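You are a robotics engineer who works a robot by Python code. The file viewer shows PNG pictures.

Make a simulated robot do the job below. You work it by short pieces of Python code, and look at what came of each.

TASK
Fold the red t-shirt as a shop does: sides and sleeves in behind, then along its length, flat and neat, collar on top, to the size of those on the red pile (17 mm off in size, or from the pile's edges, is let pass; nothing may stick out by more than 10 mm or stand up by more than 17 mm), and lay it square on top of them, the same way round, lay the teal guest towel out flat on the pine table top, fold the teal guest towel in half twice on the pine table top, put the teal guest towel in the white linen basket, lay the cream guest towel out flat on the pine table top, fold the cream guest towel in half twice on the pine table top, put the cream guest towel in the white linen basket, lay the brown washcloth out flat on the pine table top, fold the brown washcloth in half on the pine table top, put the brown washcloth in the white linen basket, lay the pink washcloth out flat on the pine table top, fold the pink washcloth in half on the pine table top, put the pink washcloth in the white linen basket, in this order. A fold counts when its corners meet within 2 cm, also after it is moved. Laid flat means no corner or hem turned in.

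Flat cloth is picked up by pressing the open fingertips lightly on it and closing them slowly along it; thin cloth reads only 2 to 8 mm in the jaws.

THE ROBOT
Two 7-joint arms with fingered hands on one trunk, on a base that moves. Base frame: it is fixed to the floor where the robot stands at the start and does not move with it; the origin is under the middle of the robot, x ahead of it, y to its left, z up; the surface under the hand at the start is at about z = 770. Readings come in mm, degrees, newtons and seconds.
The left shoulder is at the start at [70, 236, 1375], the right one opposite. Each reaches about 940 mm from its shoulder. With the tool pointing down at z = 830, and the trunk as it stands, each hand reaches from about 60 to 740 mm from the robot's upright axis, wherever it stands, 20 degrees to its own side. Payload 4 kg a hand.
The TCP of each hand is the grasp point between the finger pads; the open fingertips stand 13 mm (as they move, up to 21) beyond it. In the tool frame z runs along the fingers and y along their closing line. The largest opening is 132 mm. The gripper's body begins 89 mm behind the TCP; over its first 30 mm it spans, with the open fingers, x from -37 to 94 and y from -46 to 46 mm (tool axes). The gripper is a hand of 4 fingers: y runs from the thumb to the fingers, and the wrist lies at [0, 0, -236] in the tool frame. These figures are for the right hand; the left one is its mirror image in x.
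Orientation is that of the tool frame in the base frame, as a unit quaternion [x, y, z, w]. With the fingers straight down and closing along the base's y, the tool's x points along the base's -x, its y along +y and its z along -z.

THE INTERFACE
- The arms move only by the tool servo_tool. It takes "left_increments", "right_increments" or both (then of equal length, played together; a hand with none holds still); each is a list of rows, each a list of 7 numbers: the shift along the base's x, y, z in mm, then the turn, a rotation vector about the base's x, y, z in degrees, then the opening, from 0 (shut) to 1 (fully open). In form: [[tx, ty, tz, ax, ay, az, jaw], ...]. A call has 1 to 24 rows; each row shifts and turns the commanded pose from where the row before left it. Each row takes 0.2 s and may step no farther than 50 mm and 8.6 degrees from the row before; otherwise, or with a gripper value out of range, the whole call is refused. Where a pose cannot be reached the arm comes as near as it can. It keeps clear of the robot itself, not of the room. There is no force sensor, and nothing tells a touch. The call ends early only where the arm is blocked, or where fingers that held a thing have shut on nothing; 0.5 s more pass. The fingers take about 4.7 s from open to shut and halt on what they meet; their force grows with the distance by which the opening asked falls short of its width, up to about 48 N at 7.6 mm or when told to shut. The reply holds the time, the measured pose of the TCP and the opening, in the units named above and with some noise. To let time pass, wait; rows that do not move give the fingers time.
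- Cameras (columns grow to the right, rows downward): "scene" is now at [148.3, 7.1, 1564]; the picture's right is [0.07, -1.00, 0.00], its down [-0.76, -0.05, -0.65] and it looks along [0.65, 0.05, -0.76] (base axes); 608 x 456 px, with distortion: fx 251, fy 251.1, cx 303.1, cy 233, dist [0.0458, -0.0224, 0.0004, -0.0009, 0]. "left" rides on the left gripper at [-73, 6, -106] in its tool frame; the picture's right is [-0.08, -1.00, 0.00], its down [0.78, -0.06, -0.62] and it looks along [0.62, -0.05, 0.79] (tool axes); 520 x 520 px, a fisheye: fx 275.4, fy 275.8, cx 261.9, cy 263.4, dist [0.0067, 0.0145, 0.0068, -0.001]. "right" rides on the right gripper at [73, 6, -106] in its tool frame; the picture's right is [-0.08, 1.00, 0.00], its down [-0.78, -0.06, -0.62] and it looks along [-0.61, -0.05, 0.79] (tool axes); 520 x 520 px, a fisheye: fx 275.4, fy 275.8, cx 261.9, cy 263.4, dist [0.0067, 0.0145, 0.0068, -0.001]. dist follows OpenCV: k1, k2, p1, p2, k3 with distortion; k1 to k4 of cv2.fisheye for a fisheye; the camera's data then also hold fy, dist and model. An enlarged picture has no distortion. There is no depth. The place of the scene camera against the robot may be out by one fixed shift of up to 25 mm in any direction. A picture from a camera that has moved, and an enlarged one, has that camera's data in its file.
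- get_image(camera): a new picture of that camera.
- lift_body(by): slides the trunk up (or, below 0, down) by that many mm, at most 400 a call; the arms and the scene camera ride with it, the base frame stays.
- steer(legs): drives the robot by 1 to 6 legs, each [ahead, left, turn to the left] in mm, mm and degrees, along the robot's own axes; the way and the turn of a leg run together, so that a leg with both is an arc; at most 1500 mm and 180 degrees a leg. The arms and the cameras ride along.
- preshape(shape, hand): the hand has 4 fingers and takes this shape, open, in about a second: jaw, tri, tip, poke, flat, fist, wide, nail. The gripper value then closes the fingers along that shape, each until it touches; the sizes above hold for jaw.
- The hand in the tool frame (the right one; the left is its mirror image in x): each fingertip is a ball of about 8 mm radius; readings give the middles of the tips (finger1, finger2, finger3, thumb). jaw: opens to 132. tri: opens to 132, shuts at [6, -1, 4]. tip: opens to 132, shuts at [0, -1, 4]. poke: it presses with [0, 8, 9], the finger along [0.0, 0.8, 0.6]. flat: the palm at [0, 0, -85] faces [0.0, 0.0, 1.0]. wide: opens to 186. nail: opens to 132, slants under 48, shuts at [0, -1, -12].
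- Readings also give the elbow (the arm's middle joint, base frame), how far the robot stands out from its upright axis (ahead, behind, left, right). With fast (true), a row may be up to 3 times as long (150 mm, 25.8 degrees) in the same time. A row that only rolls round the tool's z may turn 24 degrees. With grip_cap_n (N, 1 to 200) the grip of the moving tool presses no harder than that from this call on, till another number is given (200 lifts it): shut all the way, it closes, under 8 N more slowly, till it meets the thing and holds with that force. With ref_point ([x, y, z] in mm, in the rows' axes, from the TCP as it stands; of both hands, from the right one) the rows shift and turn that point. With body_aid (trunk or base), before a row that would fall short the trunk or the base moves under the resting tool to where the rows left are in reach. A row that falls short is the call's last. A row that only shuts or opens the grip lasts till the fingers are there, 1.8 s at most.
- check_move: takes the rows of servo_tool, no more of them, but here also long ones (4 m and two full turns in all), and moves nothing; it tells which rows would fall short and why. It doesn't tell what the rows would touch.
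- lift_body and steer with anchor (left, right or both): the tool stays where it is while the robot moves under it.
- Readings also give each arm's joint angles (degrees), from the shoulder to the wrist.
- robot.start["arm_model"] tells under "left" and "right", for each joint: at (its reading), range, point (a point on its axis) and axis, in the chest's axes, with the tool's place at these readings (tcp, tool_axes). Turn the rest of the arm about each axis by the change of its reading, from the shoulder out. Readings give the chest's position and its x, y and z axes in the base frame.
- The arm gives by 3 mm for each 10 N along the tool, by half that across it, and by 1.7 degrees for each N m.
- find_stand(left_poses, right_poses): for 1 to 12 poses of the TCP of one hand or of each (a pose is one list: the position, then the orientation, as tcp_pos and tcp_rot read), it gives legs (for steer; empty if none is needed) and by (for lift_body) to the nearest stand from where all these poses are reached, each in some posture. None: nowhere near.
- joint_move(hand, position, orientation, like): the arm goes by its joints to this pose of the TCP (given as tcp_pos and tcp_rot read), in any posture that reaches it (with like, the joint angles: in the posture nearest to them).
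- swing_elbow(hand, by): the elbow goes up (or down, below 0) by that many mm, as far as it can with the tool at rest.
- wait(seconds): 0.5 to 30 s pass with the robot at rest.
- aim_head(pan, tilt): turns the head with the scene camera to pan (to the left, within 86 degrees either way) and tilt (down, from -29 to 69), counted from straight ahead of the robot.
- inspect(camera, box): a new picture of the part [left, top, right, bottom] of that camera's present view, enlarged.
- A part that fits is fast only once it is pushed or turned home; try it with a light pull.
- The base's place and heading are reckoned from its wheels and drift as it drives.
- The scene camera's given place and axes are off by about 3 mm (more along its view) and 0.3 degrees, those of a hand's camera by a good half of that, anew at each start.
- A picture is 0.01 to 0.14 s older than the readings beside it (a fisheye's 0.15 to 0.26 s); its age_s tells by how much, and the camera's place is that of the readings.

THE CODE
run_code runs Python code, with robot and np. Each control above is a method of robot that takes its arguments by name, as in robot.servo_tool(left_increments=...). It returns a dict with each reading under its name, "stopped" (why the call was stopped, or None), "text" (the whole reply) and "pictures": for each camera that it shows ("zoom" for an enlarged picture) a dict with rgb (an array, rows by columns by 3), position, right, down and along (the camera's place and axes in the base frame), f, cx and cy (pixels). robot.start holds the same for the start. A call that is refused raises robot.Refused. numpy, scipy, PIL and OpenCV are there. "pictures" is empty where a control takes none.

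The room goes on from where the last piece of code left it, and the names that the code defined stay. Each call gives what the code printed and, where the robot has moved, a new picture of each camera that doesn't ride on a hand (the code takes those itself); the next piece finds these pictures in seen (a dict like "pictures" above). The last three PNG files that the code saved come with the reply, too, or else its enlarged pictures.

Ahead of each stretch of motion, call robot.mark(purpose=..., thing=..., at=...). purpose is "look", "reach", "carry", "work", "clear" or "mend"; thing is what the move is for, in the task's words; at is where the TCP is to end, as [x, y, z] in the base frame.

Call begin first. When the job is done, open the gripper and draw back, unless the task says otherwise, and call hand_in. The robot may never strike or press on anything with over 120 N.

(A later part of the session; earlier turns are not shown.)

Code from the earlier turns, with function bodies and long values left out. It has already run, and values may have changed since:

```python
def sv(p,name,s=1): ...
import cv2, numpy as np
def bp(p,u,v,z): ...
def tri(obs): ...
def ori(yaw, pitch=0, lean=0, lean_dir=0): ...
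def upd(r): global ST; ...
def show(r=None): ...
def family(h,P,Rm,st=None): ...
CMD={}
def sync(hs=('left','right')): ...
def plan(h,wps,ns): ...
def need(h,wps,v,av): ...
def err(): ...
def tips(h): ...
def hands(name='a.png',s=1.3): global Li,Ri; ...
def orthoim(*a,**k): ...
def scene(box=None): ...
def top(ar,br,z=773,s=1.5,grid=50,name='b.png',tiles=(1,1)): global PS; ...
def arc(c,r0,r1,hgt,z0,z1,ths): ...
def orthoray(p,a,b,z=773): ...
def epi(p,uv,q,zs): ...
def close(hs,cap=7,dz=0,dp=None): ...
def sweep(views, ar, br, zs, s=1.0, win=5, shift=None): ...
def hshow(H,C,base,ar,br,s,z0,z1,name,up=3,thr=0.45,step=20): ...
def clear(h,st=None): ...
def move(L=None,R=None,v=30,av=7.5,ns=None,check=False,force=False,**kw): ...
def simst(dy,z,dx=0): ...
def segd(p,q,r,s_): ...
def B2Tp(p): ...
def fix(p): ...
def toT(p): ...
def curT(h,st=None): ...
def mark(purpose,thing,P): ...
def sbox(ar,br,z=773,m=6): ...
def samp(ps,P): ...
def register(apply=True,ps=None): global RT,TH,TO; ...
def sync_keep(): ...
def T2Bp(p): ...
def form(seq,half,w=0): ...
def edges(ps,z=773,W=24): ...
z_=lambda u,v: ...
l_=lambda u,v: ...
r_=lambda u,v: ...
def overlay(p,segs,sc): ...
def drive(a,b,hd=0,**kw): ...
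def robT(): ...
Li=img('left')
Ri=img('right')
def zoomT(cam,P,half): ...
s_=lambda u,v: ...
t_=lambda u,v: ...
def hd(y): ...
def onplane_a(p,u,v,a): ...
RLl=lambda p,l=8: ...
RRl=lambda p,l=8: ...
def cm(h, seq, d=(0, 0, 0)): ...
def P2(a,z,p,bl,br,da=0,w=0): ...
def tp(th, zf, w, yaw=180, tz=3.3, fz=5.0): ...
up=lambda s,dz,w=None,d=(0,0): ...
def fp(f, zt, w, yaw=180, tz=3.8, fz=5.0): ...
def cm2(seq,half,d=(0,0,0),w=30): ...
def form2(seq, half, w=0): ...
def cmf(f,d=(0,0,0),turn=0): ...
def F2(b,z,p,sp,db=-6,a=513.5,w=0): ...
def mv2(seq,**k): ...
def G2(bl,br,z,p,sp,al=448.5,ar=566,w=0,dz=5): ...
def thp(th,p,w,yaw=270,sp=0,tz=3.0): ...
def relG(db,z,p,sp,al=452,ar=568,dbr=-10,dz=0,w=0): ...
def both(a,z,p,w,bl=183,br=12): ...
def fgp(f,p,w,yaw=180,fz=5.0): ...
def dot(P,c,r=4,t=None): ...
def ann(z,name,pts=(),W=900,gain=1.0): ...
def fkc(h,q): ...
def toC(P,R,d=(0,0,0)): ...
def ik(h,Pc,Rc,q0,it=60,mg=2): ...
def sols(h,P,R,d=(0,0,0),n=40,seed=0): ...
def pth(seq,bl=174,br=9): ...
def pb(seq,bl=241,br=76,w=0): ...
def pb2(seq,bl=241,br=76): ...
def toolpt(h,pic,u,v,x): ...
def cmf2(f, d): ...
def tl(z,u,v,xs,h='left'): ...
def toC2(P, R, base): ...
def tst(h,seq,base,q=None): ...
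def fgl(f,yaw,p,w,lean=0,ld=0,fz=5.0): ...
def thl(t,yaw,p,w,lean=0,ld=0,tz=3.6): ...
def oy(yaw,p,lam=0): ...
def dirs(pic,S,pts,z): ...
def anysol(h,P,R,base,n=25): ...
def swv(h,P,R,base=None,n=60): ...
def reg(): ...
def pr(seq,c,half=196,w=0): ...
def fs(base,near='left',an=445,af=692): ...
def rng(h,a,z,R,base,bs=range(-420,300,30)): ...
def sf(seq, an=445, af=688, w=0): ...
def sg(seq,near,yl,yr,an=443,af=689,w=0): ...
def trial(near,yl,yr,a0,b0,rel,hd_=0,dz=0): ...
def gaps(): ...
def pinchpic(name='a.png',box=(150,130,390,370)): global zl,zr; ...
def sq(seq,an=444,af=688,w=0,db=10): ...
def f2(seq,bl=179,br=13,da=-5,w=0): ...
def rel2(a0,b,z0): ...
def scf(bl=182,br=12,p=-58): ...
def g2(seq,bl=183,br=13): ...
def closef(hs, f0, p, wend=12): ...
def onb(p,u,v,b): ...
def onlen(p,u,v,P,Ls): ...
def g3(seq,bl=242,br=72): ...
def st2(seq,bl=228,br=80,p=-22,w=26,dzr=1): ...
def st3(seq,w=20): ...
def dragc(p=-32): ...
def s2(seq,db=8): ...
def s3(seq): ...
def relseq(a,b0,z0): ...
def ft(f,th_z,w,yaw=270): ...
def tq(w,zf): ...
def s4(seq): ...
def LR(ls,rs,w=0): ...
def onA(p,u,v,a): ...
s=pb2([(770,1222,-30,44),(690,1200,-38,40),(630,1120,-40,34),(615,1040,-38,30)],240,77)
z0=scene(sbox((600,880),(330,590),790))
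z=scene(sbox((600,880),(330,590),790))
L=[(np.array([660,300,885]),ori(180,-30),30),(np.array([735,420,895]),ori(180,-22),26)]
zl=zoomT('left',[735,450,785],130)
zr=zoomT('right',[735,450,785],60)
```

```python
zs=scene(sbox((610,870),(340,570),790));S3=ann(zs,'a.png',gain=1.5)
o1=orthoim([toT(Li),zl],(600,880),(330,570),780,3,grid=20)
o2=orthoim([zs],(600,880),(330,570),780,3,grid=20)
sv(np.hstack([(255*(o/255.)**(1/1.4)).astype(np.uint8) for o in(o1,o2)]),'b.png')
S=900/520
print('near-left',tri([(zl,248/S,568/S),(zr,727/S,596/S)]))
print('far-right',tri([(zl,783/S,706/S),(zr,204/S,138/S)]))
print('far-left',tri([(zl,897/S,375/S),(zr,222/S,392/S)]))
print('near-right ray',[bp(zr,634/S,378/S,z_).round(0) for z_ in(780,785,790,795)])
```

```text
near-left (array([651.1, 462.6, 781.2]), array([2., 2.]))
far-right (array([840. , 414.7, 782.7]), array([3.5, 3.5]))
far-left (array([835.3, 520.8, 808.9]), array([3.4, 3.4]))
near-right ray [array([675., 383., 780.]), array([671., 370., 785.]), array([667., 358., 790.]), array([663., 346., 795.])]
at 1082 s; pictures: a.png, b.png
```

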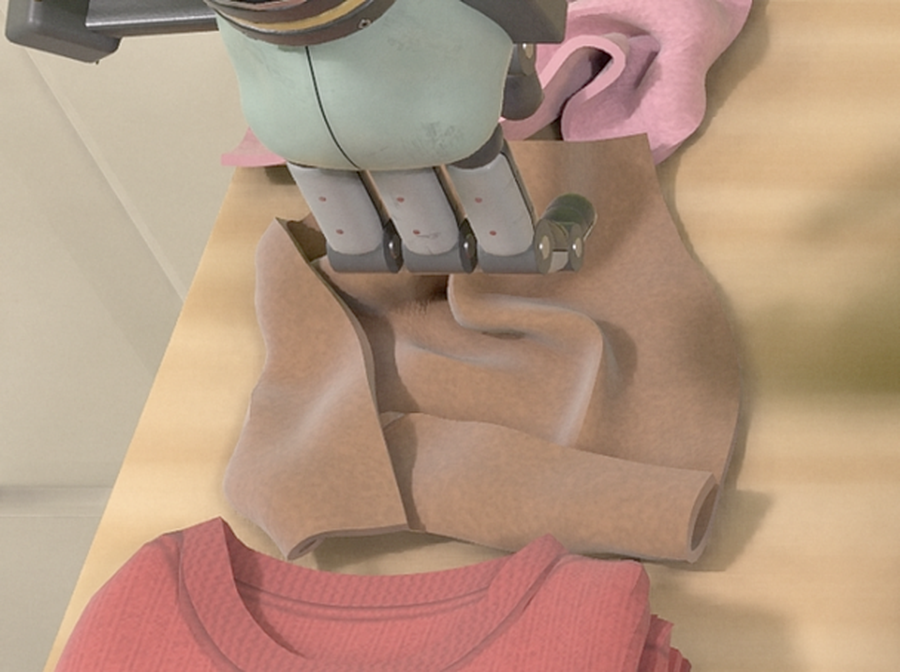

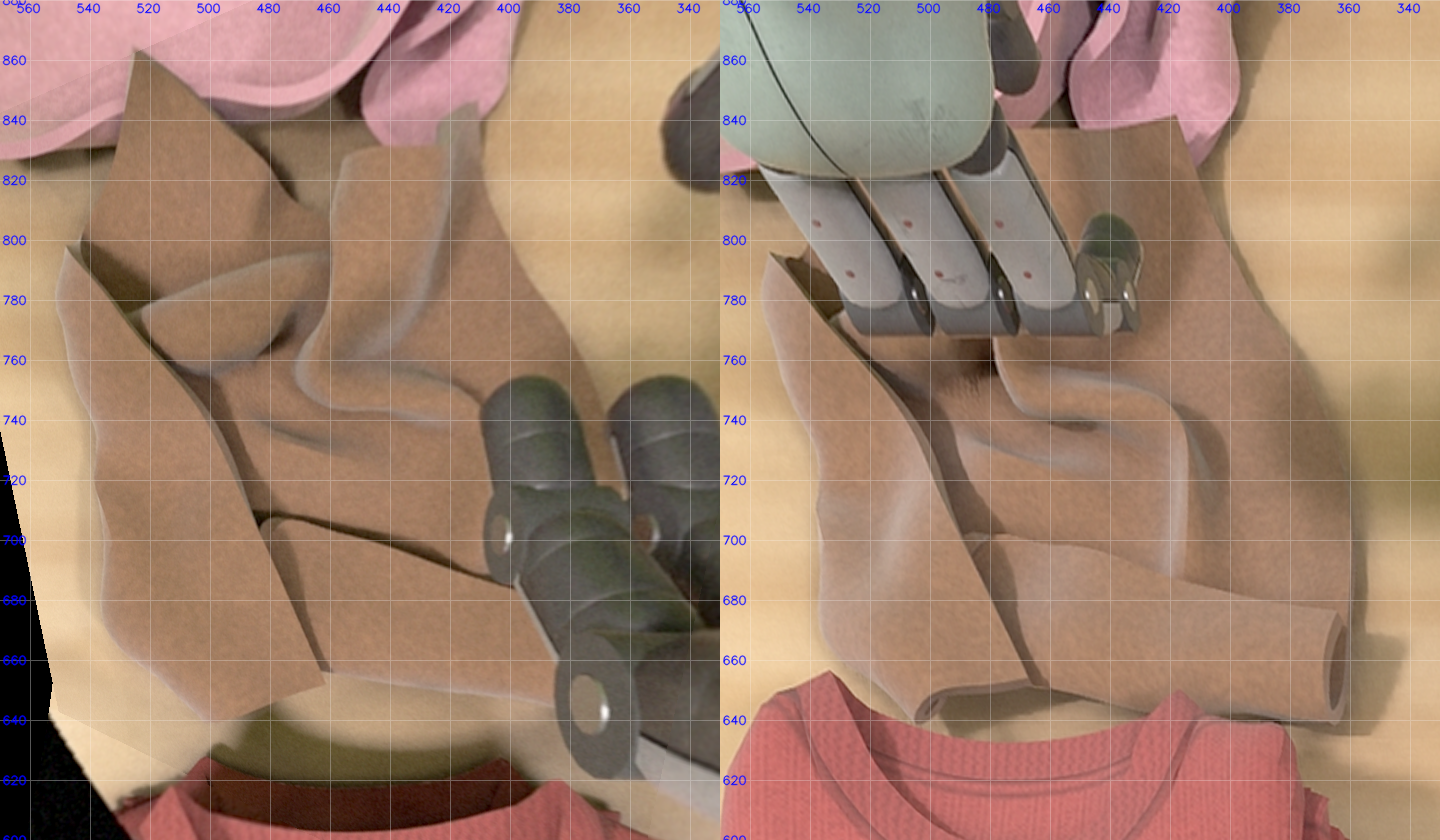

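```python
L=[fgp([718,436,812],-20,26),fgp([717,436,783],-20,26)]
R=[(np.array([608,0,860]),ori(180,-24),36),(np.array([600,-50,862]),ori(180,-14),40)]
print(cmf(dict(L=L,R=R)))
mark('reach','brown washcloth',L[-1][0])
move(L=L,R=R,v=[22,12]);print(tips('left'))
mark('carry','brown washcloth',[565,120,790])
L=[fgp([717,400,783],-20,26),fgp([714,235,783],-20,26)]
R=[(np.array([600,-60,862]),ori(180,-12),40),(np.array([600,-100,862]),ori(180,-8),42)]
move(L=L,R=R,v=[10,18]);print(tips('left'))
hands('a.png')
```

```text
ok
left T [735.6 435.6 795.5] err [ 0.6 -0.4  0.6] ang 0.1 w 25.9 q [84, 37, -114, 76, -46, -11, -51]
right T [599.7 -49.6 861.4] err [-0.3  0.4 -0.6] ang 0.4 w 39.2 q [93, 42, -114, 109, -62, -18, -26]
[[717.3 458.  782.6]
 [717.2 435.9 783.7]
 [717.6 412.7 783.4]
 [757.9 436.  799.9]]
left T [732.7 233.2 796.1] err [ 0.7 -1.8  1.2] ang 0.2 w 25.9 q [81, 13, -110, 68, -55, -17, -35]
right T [ 599.6 -100.4  861.5] err [-0.4 -0.4 -0.5] ang 0.4 w 41.1 q [94, 46, -114, 104, -65, -9, -34]
[[714.4 255.7 783.3]
 [714.2 233.6 784.3]
 [714.6 210.4 784. ]
 [755.  233.7 800.4]]
at 1088 s; pictures: scene, a.png
```

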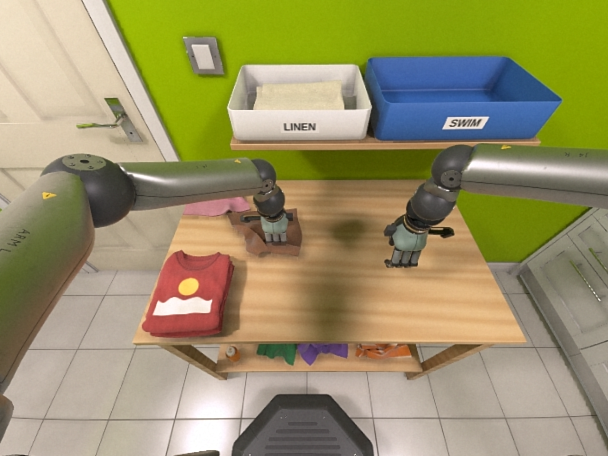

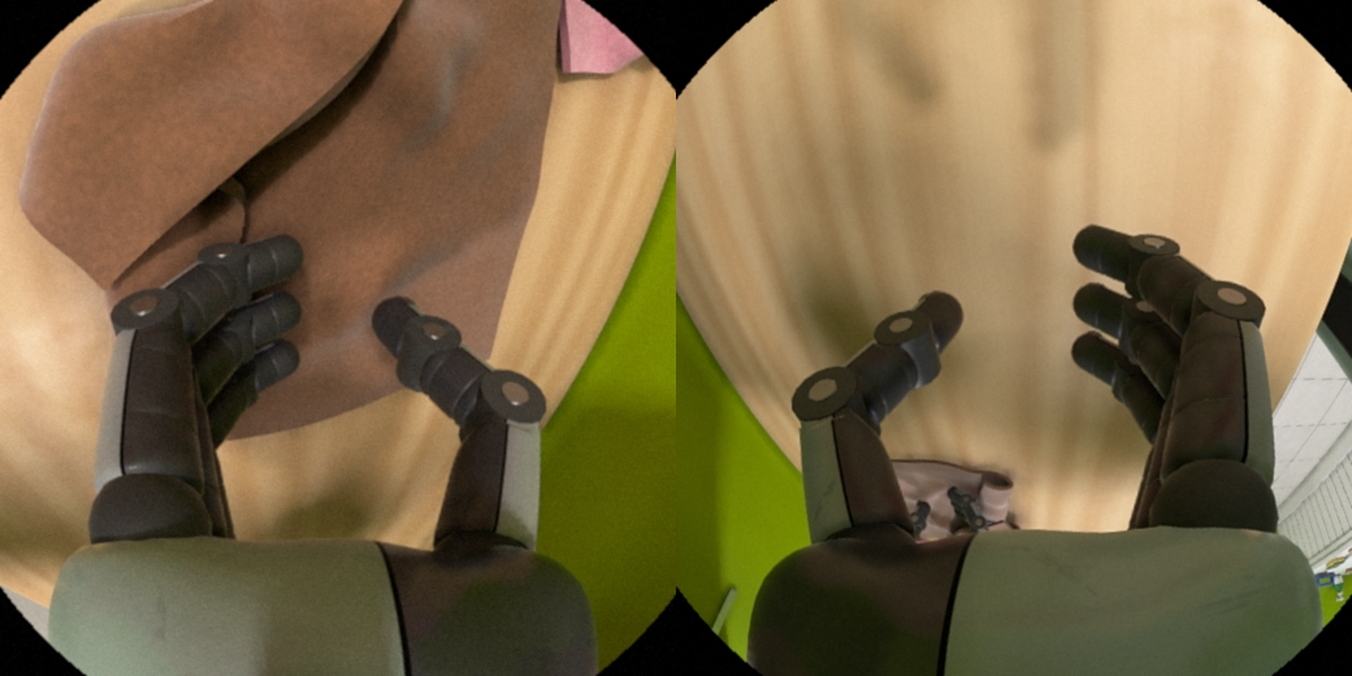

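```python
top((600,1010),(120,600),z=779,s=2.0,grid=50,name='b.png',tiles=(1,2))
```

```text
at 1088 s; pictures: b.png
```

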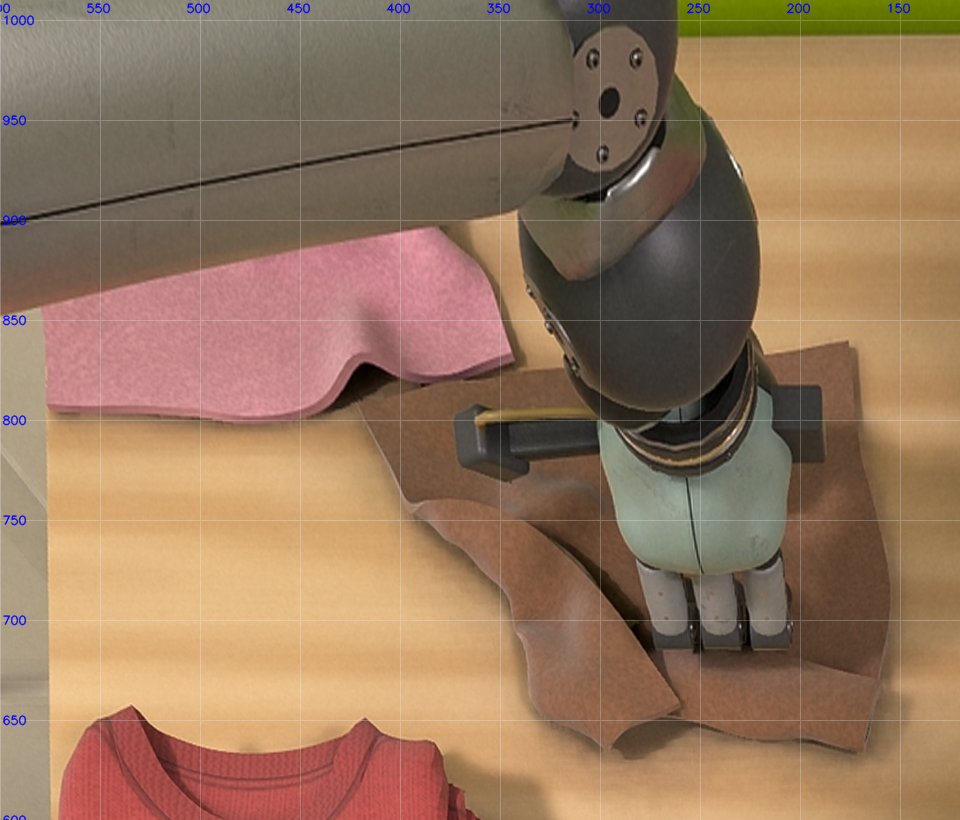

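```python
L=[fgp([700,195,783],-19,26,179),fgp([640,140,783],-15,26,176),fgp([555,92,783],-12,26,173)]
R=[(np.array([600,-110,862]),ori(180,-8),42),(np.array([610,-125,862]),ori(180,-6),42),(np.array([620,-130,862]),ori(180,-4),42)]
print(cmf(dict(L=L,R=R)))
move(L=L,R=R,v=16);print(tips('left'))
mark('reach','brown washcloth',[650,240,830])
L=[fgp([557,96,800],-10,30,173),fgp([575,150,850],-6,40,176),(np.array([640,240,850]),ori(180,0),42)]
R=[(np.array([622,-126,862]),ori(180,-4),42),(np.array([630,-80,858]),ori(180,-2),42),(np.array([645,30,850]),ori(180,0),42)]
move(L=L,R=R,v=[10,25,25]);upd(robot.wait(seconds=0.5))
top((420,760),(-40,340),z=777,s=2.4,grid=20,name='b.png')
hands('a.png')
o1=orthoim([toT(Li)],(580,740),(160,320),777,3.5,grid=20)
o2=orthoim([toT(Ri)],(580,740),(-40,120),777,3.5,grid=20)
sv(np.hstack([o1,o2]),'c.png')
```

```text
ok
left T [575.2  87.6 793.7] err [ 0.8 -2.   1.4] ang 0.3 w 25.5 q [79, 0, -106, 80, -68, -20, -18]
right T [ 620.1 -130.4  860.9] err [ 0.1 -0.4 -1.1] ang 0.6 w 41.1 q [95, 45, -115, 95, -65, -1, -41]
[[558.2 112.4 783.5]
 [555.4  90.5 784.6]
 [551.8  67.3 784.5]
 [597.7  85.2 794.9]]
left T [640.8 239.8 849.7] err [ 0.8 -0.2 -0.3] ang 0.2 w 40.0 q [89, 15, -109, 76, -71, 3, -28]
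right T [644.7  30.  849.7] err [-0.3  0.  -0.3] ang 0.6 w 41.1 q [90, 21, -111, 80, -69, 3, -31]
at 1095 s; pictures: scene, b.png, a.png, c.png
```

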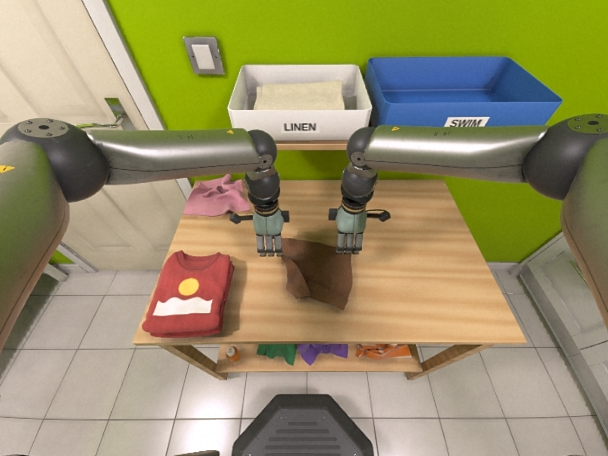

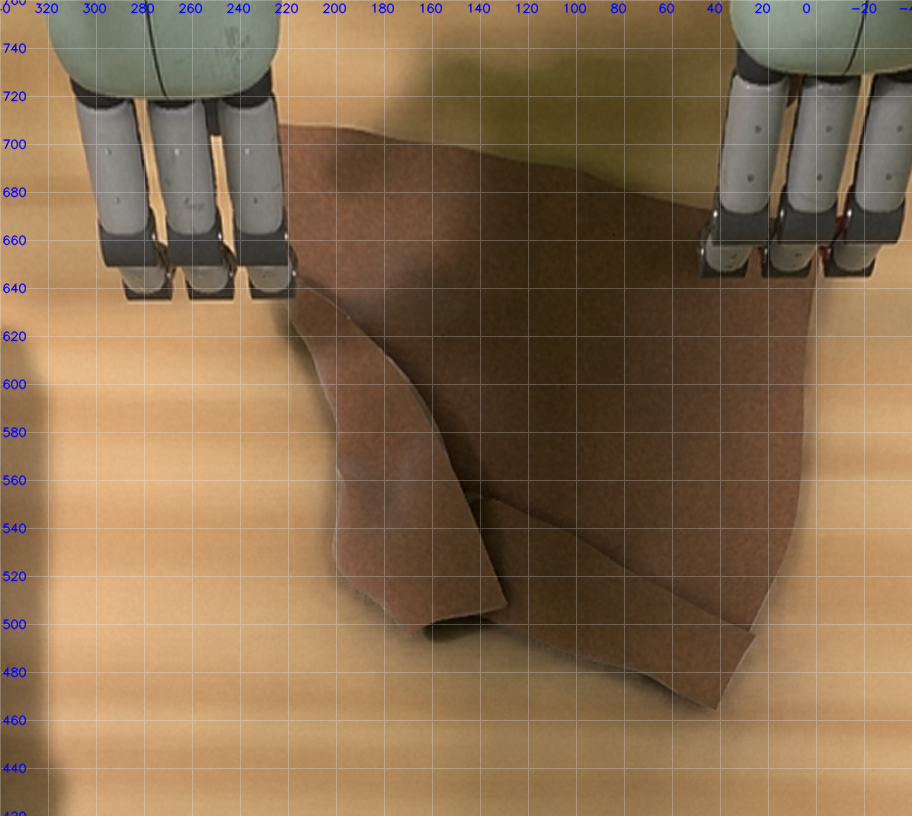

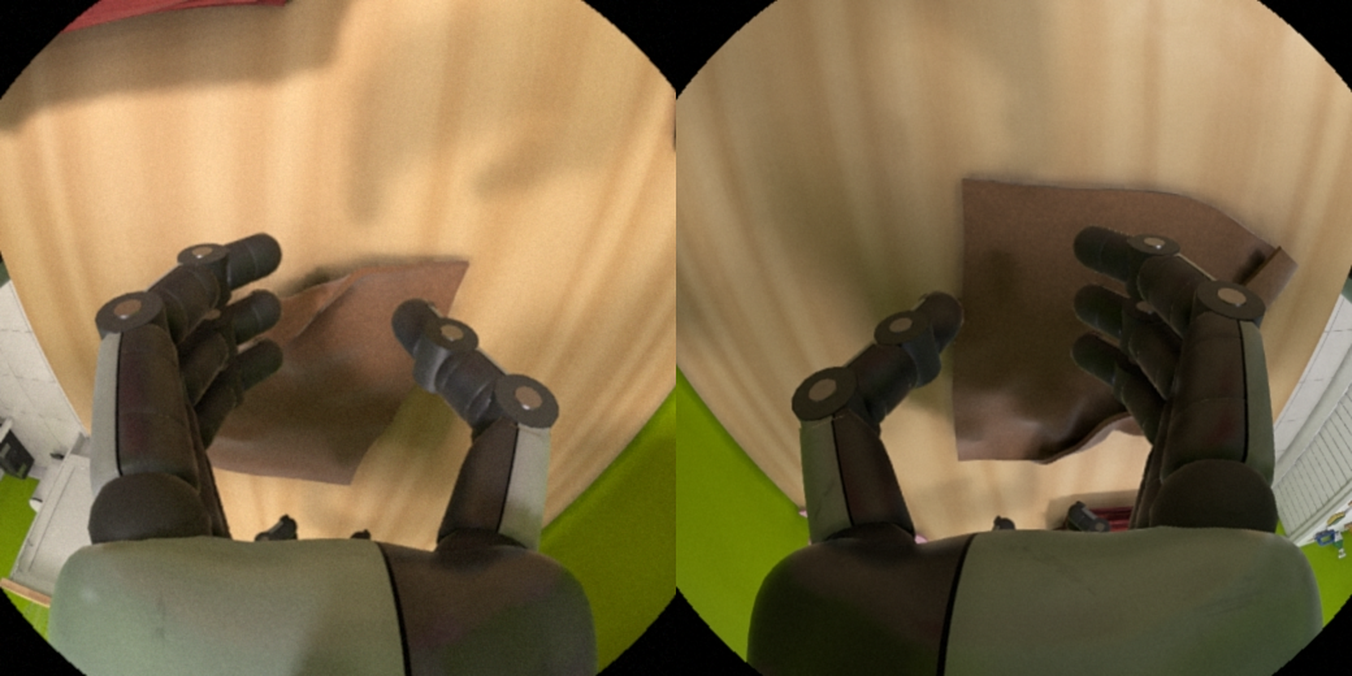

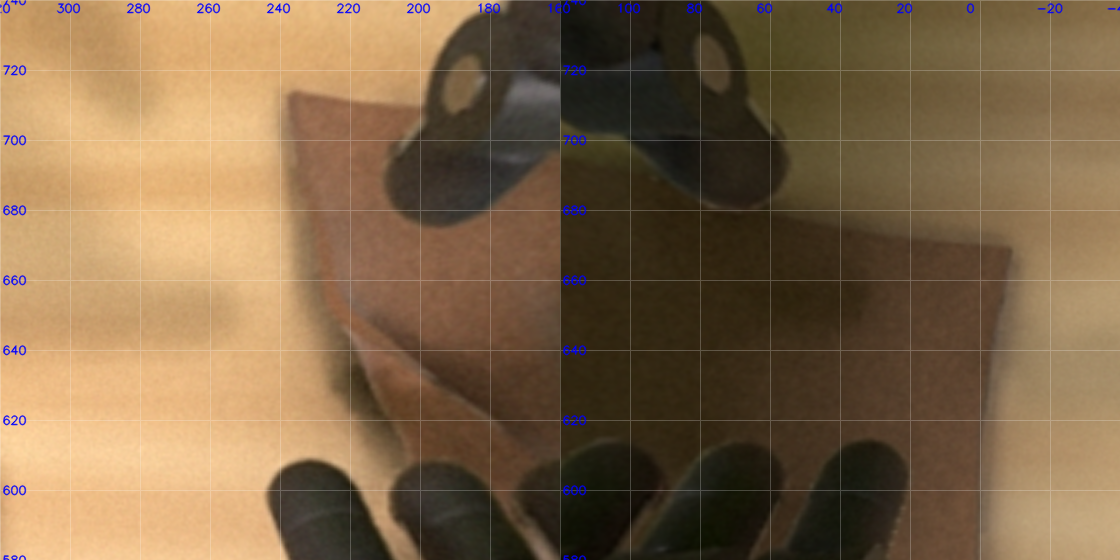

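```python
gl=tp([718.5,201,780.5],782.5,42,172);gr=tp([682,17,778.5],780,42,173)
print(gl[0],gr[0],cmf(dict(L=[up(gl,14),gl],R=[up(gr,14),gr])))
mark('reach','brown washcloth',gl[0])
r=move(L=[up(gl,14),gl],R=[up(gr,14),gr],v=[18,6])
print(tips('left'),tips('right'))
close(['left','right'],dz=-0.5,dp=dict(left=(-11,1.5,0),right=(-11,1.3,0)))
print(gaps());hands('a.png');pinchpic('b.png')
```

```text
[689.1 205.1 785.7] [652.4  20.6 783.4] ok
left T [691.8 204.6 787.8] err [ 2.7 -0.5  2.1] ang 0.1 w 40.7 q [81, -6, -120, 36, -68, 20, -51]
right T [651.8  21.  784. ] err [-0.6  0.4  0.6] ang 0.4 w 41.1 q [83, 17, -112, 66, -66, 6, -32]
[[665.5 232.  785.3]
 [662.5 208.5 783.4]
 [659.4 185.9 784.8]
 [721.7 200.4 782.3]] [[621.4   1.7 779.4]
 [624.6  24.3 779.2]
 [626.6  46.9 780.7]
 [682.1  16.7 778.3]]
left T [679.6 205.9 786.4] err [ 1.6 -0.8  1.2] ang 0.6 w 21.8 q [82, -3, -118, 42, -68, 17, -49]
right T [640.7  22.1 782.9] err [-0.8  0.2 -0. ] ang 0.4 w 17.8 q [83, 18, -112, 70, -66, 4, -30]
left w 12.9 [[-23.0, 12.6, 3.9], [0.2, 15.1, 4.3], [22.8, 11.8, 3.9], [-0.2, -10.5, 1.2]]
right w 11.5 [[23.6, 11.3, 3.9], [0.1, 13.4, 5.9], [-22.9, 10.0, 3.7], [0.2, -10.7, 1.4]]
[np.float64(9.6), np.float64(8.1)]
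at 1103 s; pictures: scene, a.png, b.png
```

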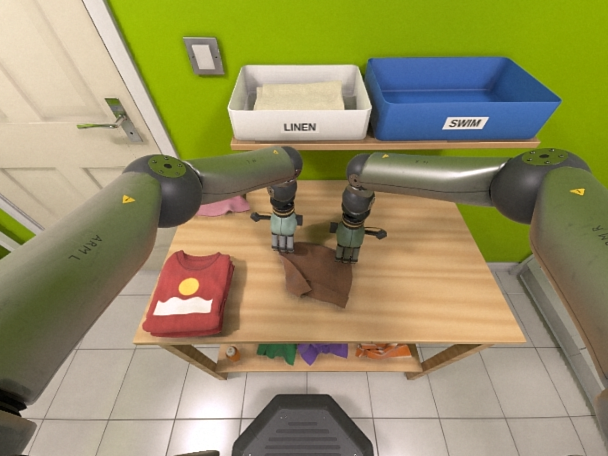

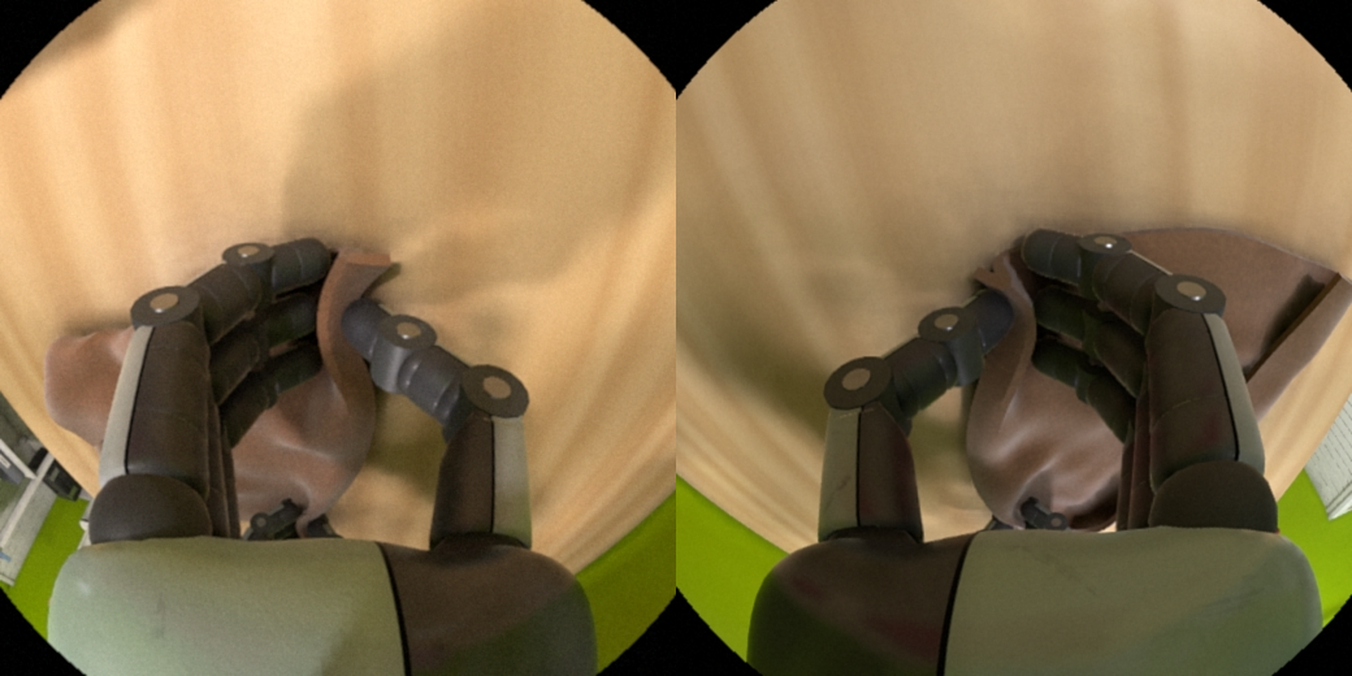

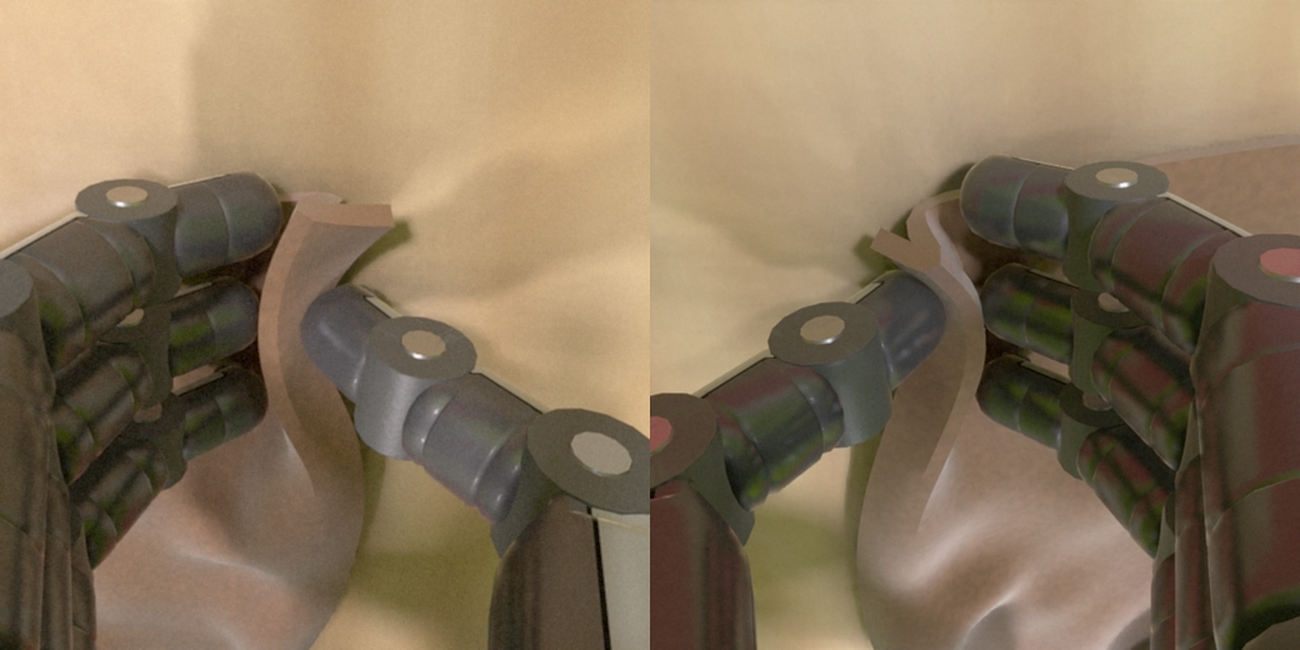

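```python
mark('work','brown washcloth',[655,235,796])
pl,prr=CMD['left'],CMD['right']
move(L=[(pl[0]+[0,0,5],pl[1],0)],R=[(prr[0]+[0,0,5],prr[1],0)],v=5);upd(robot.wait(seconds=0.6));print(gaps())
s=dict(L=[(np.array([655,212,820]),ori(174,2),0),(np.array([570,226,930]),ori(180,6),0),(np.array([470,233,1030]),ori(180,10),0),(np.array([420,234,1048]),ori(180,12),0)],
       R=[(np.array([625,27,818]),ori(174,2),0),(np.array([565,39,930]),ori(180,6),0),(np.array([470,46,1030]),ori(180,10),0),(np.array([420,47,1048]),ori(180,12),0)])
print(cmf(s))
move(**s,v=[12,22,24,20]);upd(robot.wait(seconds=1.0));print(gaps())
hands('a.png')
```

```text
left T [679.8 206.1 788.8] err [ 1.8 -0.6 -1.4] ang 0.6 w 11.1 q [82, -3, -117, 43, -68, 16, -49]
right T [640.8  22.1 787.1] err [-0.7  0.2 -0.8] ang 0.4 w 9.6 q [83, 19, -112, 70, -66, 4, -30]
[np.float64(6.6), np.float64(3.9)]
ok
left T [ 420.3  234.1 1047.9] err [ 0.3  0.1 -0.1] ang 0.5 w 6.3 q [120, 25, -107, 124, -70, 32, 9]
right T [ 419.3   47.  1047.8] err [-0.7  0.  -0.2] ang 0.2 w 4.1 q [122, 30, -109, 128, -70, 32, 7]
[np.float64(4.2), np.float64(4.6)]
at 1112 s; pictures: scene, a.png
```

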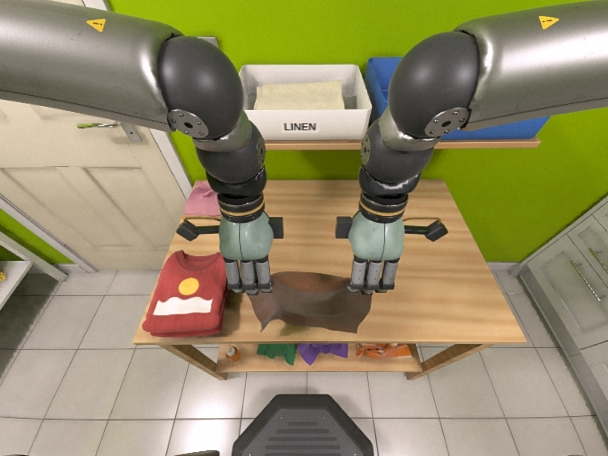

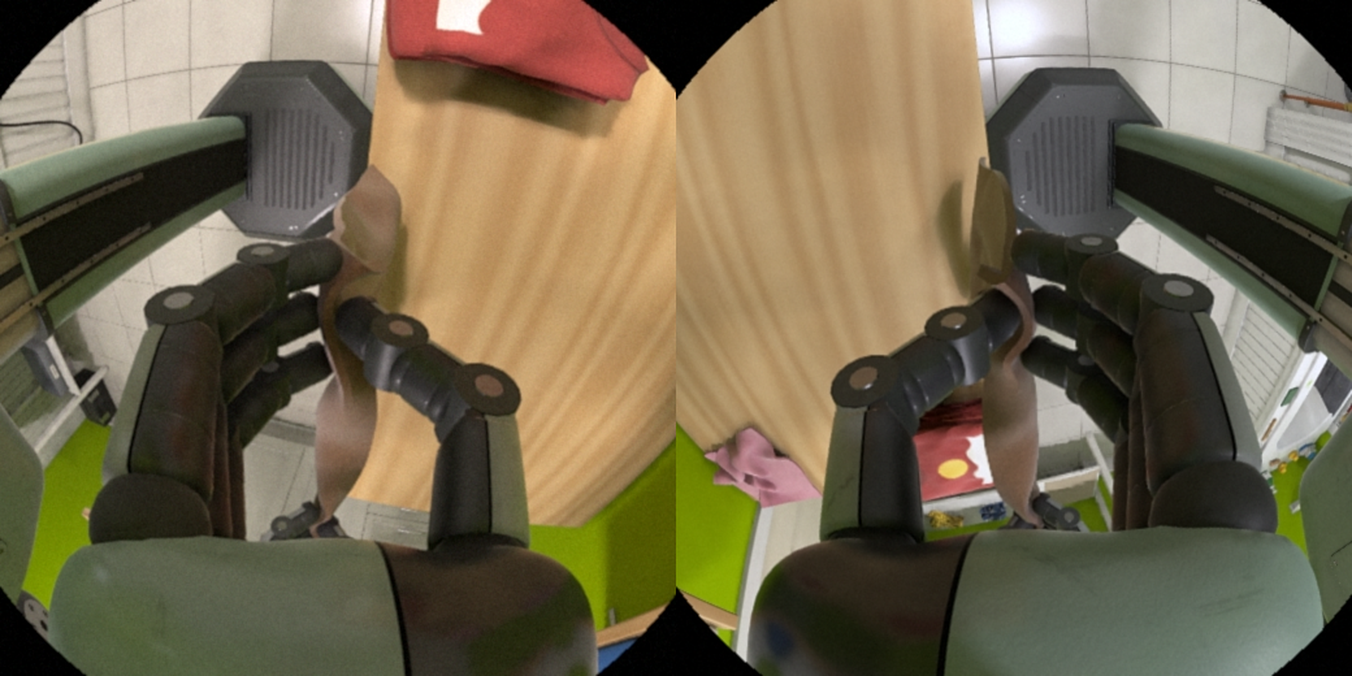

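```python
sc=scene();Lt,Rt=toT(Li),toT(Ri)
b1=tri([(sc,260.5,331),(Lt,372/1.3,166/1.3)]);b2=tri([(sc,357,333),(Rt,(984-676)/1.3,158/1.3)]);print(b1,b2)
Lh=1048-(b1[0][2]+b2[0][2])/2;print('hang',Lh)
assert 190<Lh<260
z1=773+Lh
s=pr([(380,z1+25,15),(368,z1-18,16),(440,z1-38,10),(545,z1-115,5),(615,822,3),(648,794,2)],140.5,93.5)
print(cmf(s))
move(**s,v=[18,16,18,20,18,12]);upd(robot.wait(seconds=0.5));print(gaps())
hands('a.png')
top((380,740),(-40,320),z=777,s=2.4,grid=20,name='b.png')
```

```text
(array([397.3, 252.8, 816.8]), array([0.4, 0.4])) (array([396.3,  21.5, 812.5]), array([1.9, 1.9]))
hang 233.3722357341661
ok
left T [648.5 234.  793.3] err [ 0.5  0.  -0.7] ang 0.4 w 4.8 q [90, 7, -125, 68, -58, 14, -26]
right T [647.3  47.5 792.7] err [-0.7  0.5 -1.3] ang 0.5 w 4.4 q [91, 12, -126, 72, -56, 13, -27]
[np.float64(5.1), np.float64(3.4)]
at 1120 s; pictures: scene, a.png, b.png
```

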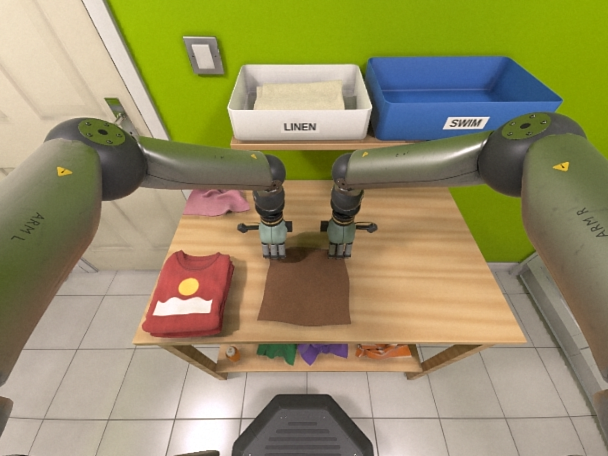

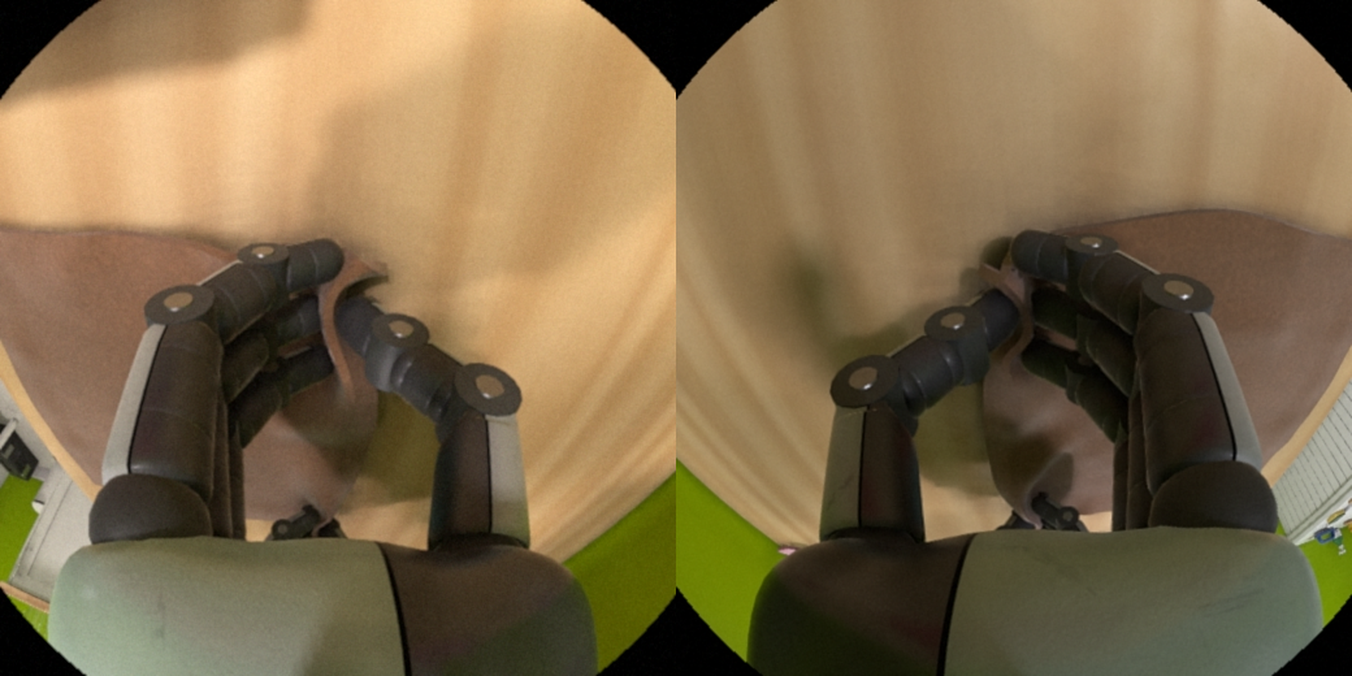

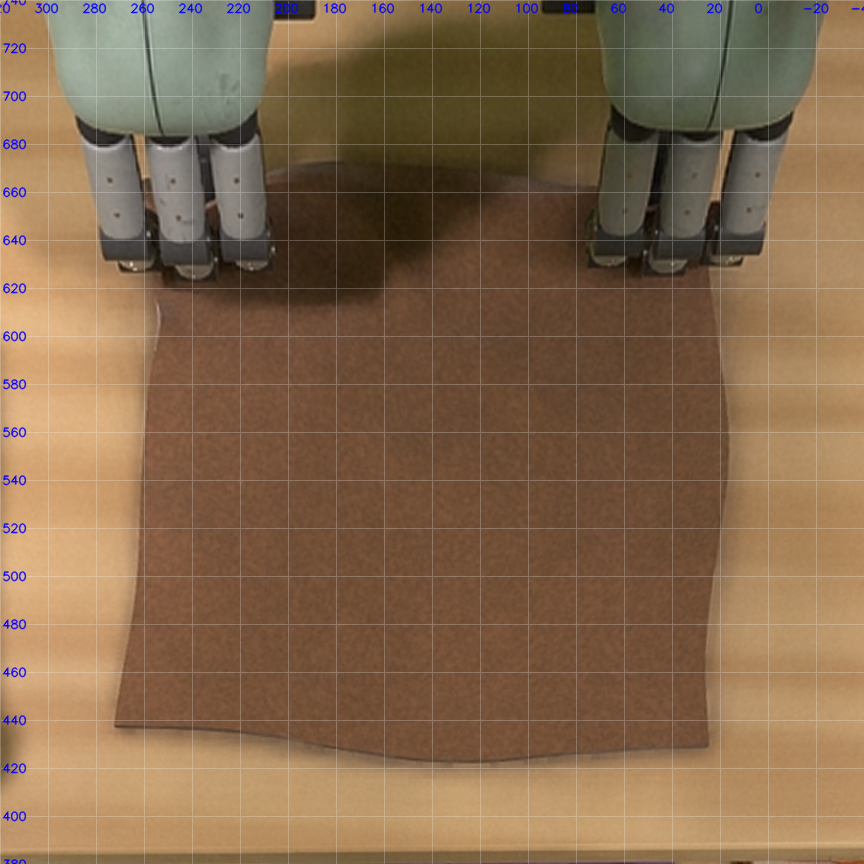

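```python
mark('clear','brown washcloth',[660,234,822])
s=g2([(638,788,2,16),(638,790,3,34),(634,798,3,42),(632,822,2,42)],234,47)
move(**s,v=[6,8,10,16]);upd(robot.wait(seconds=1.0))
hands('a.png')
top((380,740),(-40,320),z=777,s=2.4,grid=20,name='b.png')
o1=orthoim([toT(Li)],(580,740),(160,320),777,3.5,grid=20)
o2=orthoim([toT(Ri)],(580,740),(-40,120),777,3.5,grid=20)
sv(np.hstack([o1,o2]),'c.png')
```

```text
left T [662.  233.9 825.2] err [ 0.8 -0.1 -0.8] ang 0.5 w 41.4 q [93, 6, -124, 67, -60, 17, -27]
right T [661.2  47.3 824. ] err [ 0.   0.3 -1. ] ang 0.6 w 42.2 q [94, 12, -125, 71, -59, 16, -28]
at 1124 s; pictures: scene, a.png, b.png, c.png
```

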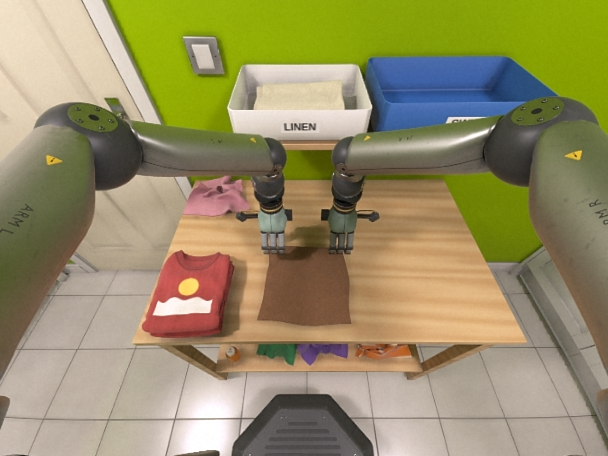

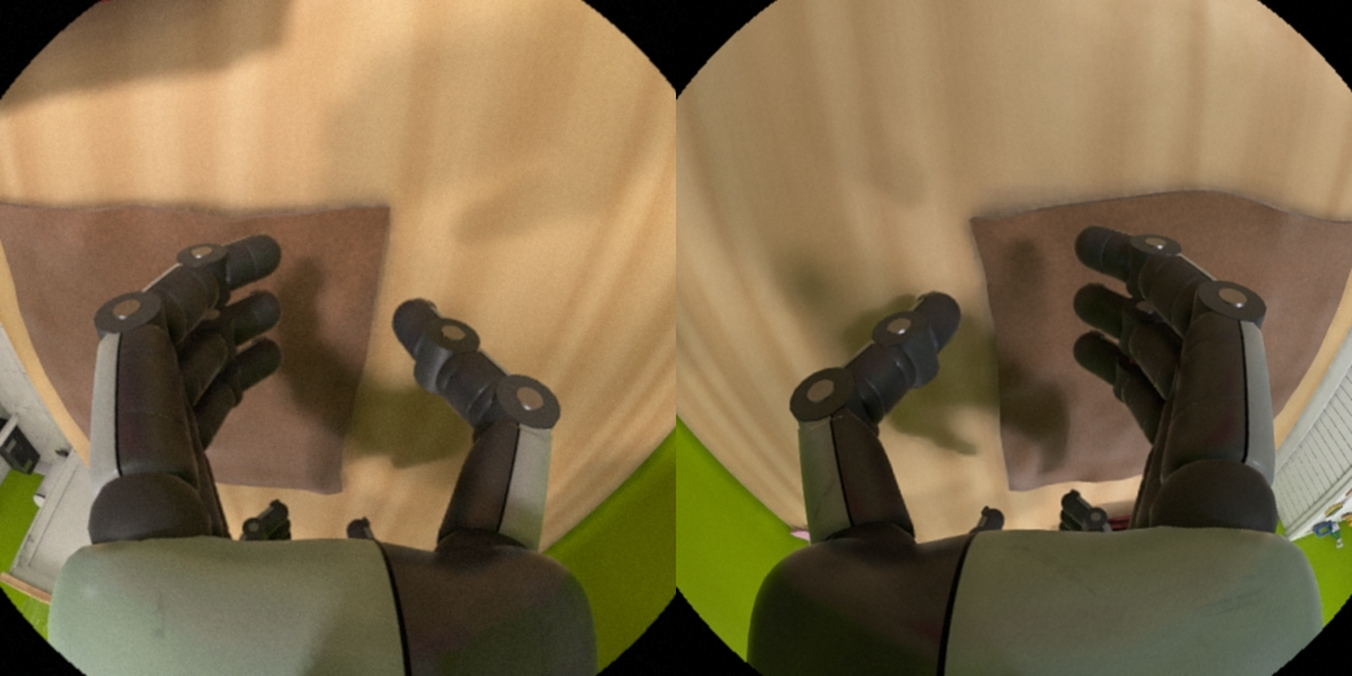

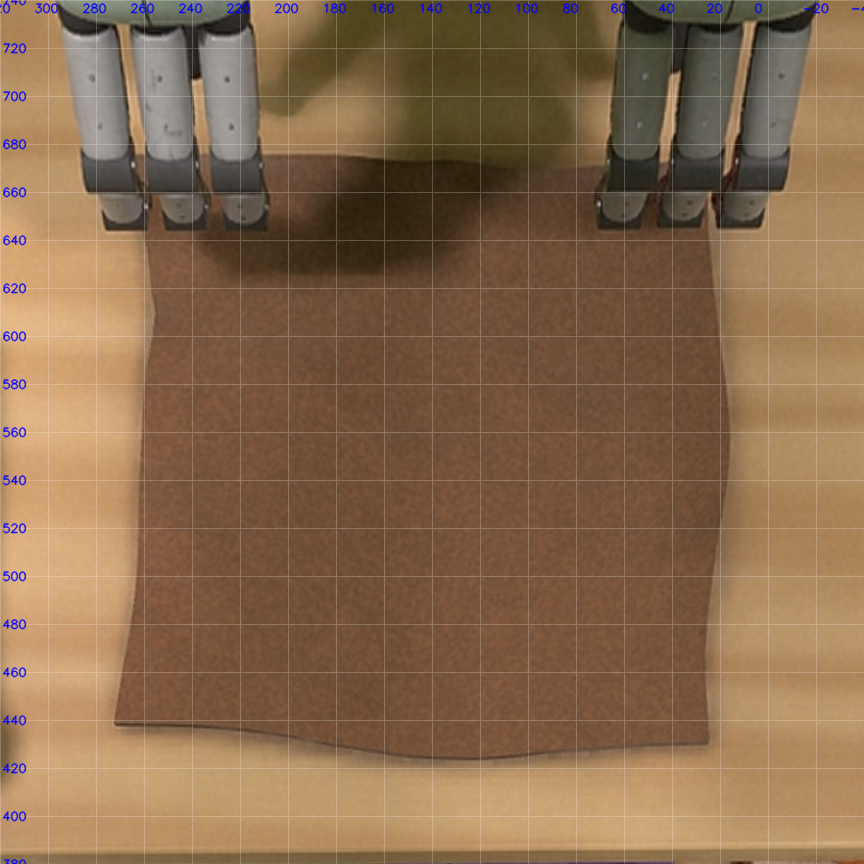

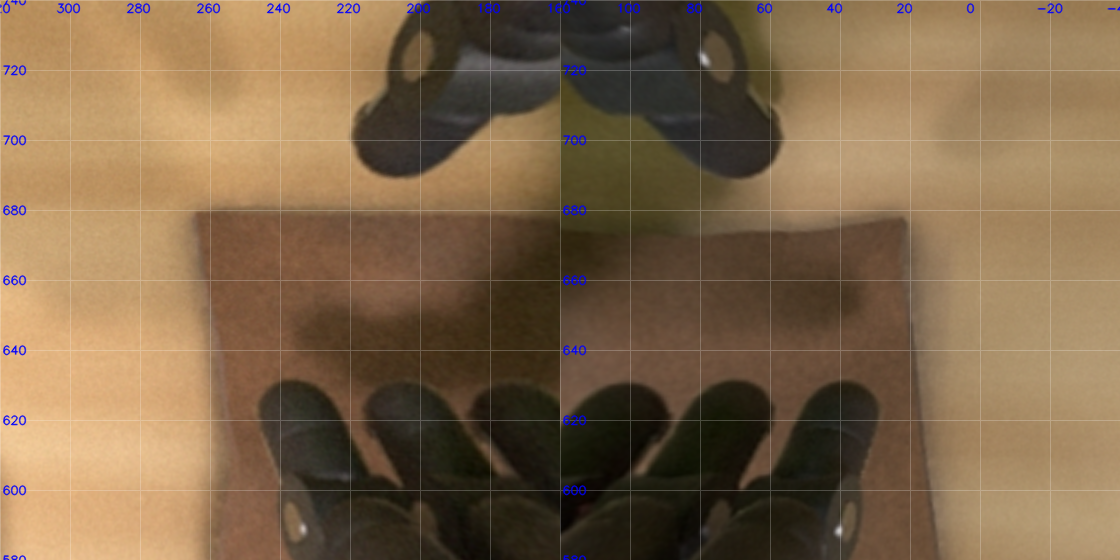

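```python
upd(robot.wait(seconds=1.5))
gl=tp([689,236,780.5],782.5,42);gr=tp([684.5,48,778.5],780,42)
mark('reach','brown washcloth',gl[0])
r=move(L=[up(gl,12),gl],R=[up(gr,12),gr],v=[14,6])
close(['left','right'],dz=-0.5,dp=dict(left=(-11,0,0),right=(-11,0,0)))
print(gaps())
mark('work','brown washcloth',[480,242,802])
pl,prr=CMD['left'],CMD['right']
move(L=[(pl[0]+[0,0,5],pl[1],0)],R=[(prr[0]+[0,0,5],prr[1],0)],v=5);upd(robot.wait(seconds=0.6));print(gaps())
hands('a.png');pinchpic('b.png')
```

```text
left T [661.  235.7 788.2] err [ 1.7 -0.3  2.5] ang 0.2 w 41.8 q [88, 4, -126, 60, -59, 18, -30]
right T [654.7  49.  783.9] err [-0.1  1.   0.5] ang 0.7 w 42.2 q [89, 10, -126, 67, -56, 15, -29]
left T [649.6 235.5 786.2] err [ 1.3 -0.5  1. ] ang 0.4 w 22.2 q [88, 5, -126, 63, -59, 17, -28]
right T [643.5  47.8 782.9] err [-0.2 -0.2 -0. ] ang 0.4 w 20.4 q [89, 11, -126, 69, -57, 14, -28]
left w 10.4 [[-22.7, 10.8, 4.5], [0.0, 12.9, 5.5], [23.4, 11.1, 4.5], [-0.1, -8.9, 1.0]]
right w 14.4 [[22.5, 13.0, 3.9], [0.3, 13.6, 5.0], [-22.7, 12.0, 3.4], [-0.1, -11.6, 1.2]]
[np.float64(5.8), np.float64(9.2)]
left T [650.1 235.8 789.4] err [ 1.8 -0.2 -0.8] ang 0.4 w 9.6 q [89, 6, -125, 64, -59, 17, -28]
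right T [644.9  47.9 786.1] err [ 1.2 -0.1 -1.8] ang 0.4 w 14.1 q [90, 11, -126, 70, -57, 14, -28]
[np.float64(7.4), np.float64(10.3)]
at 1133 s; pictures: scene, a.png, b.png
```

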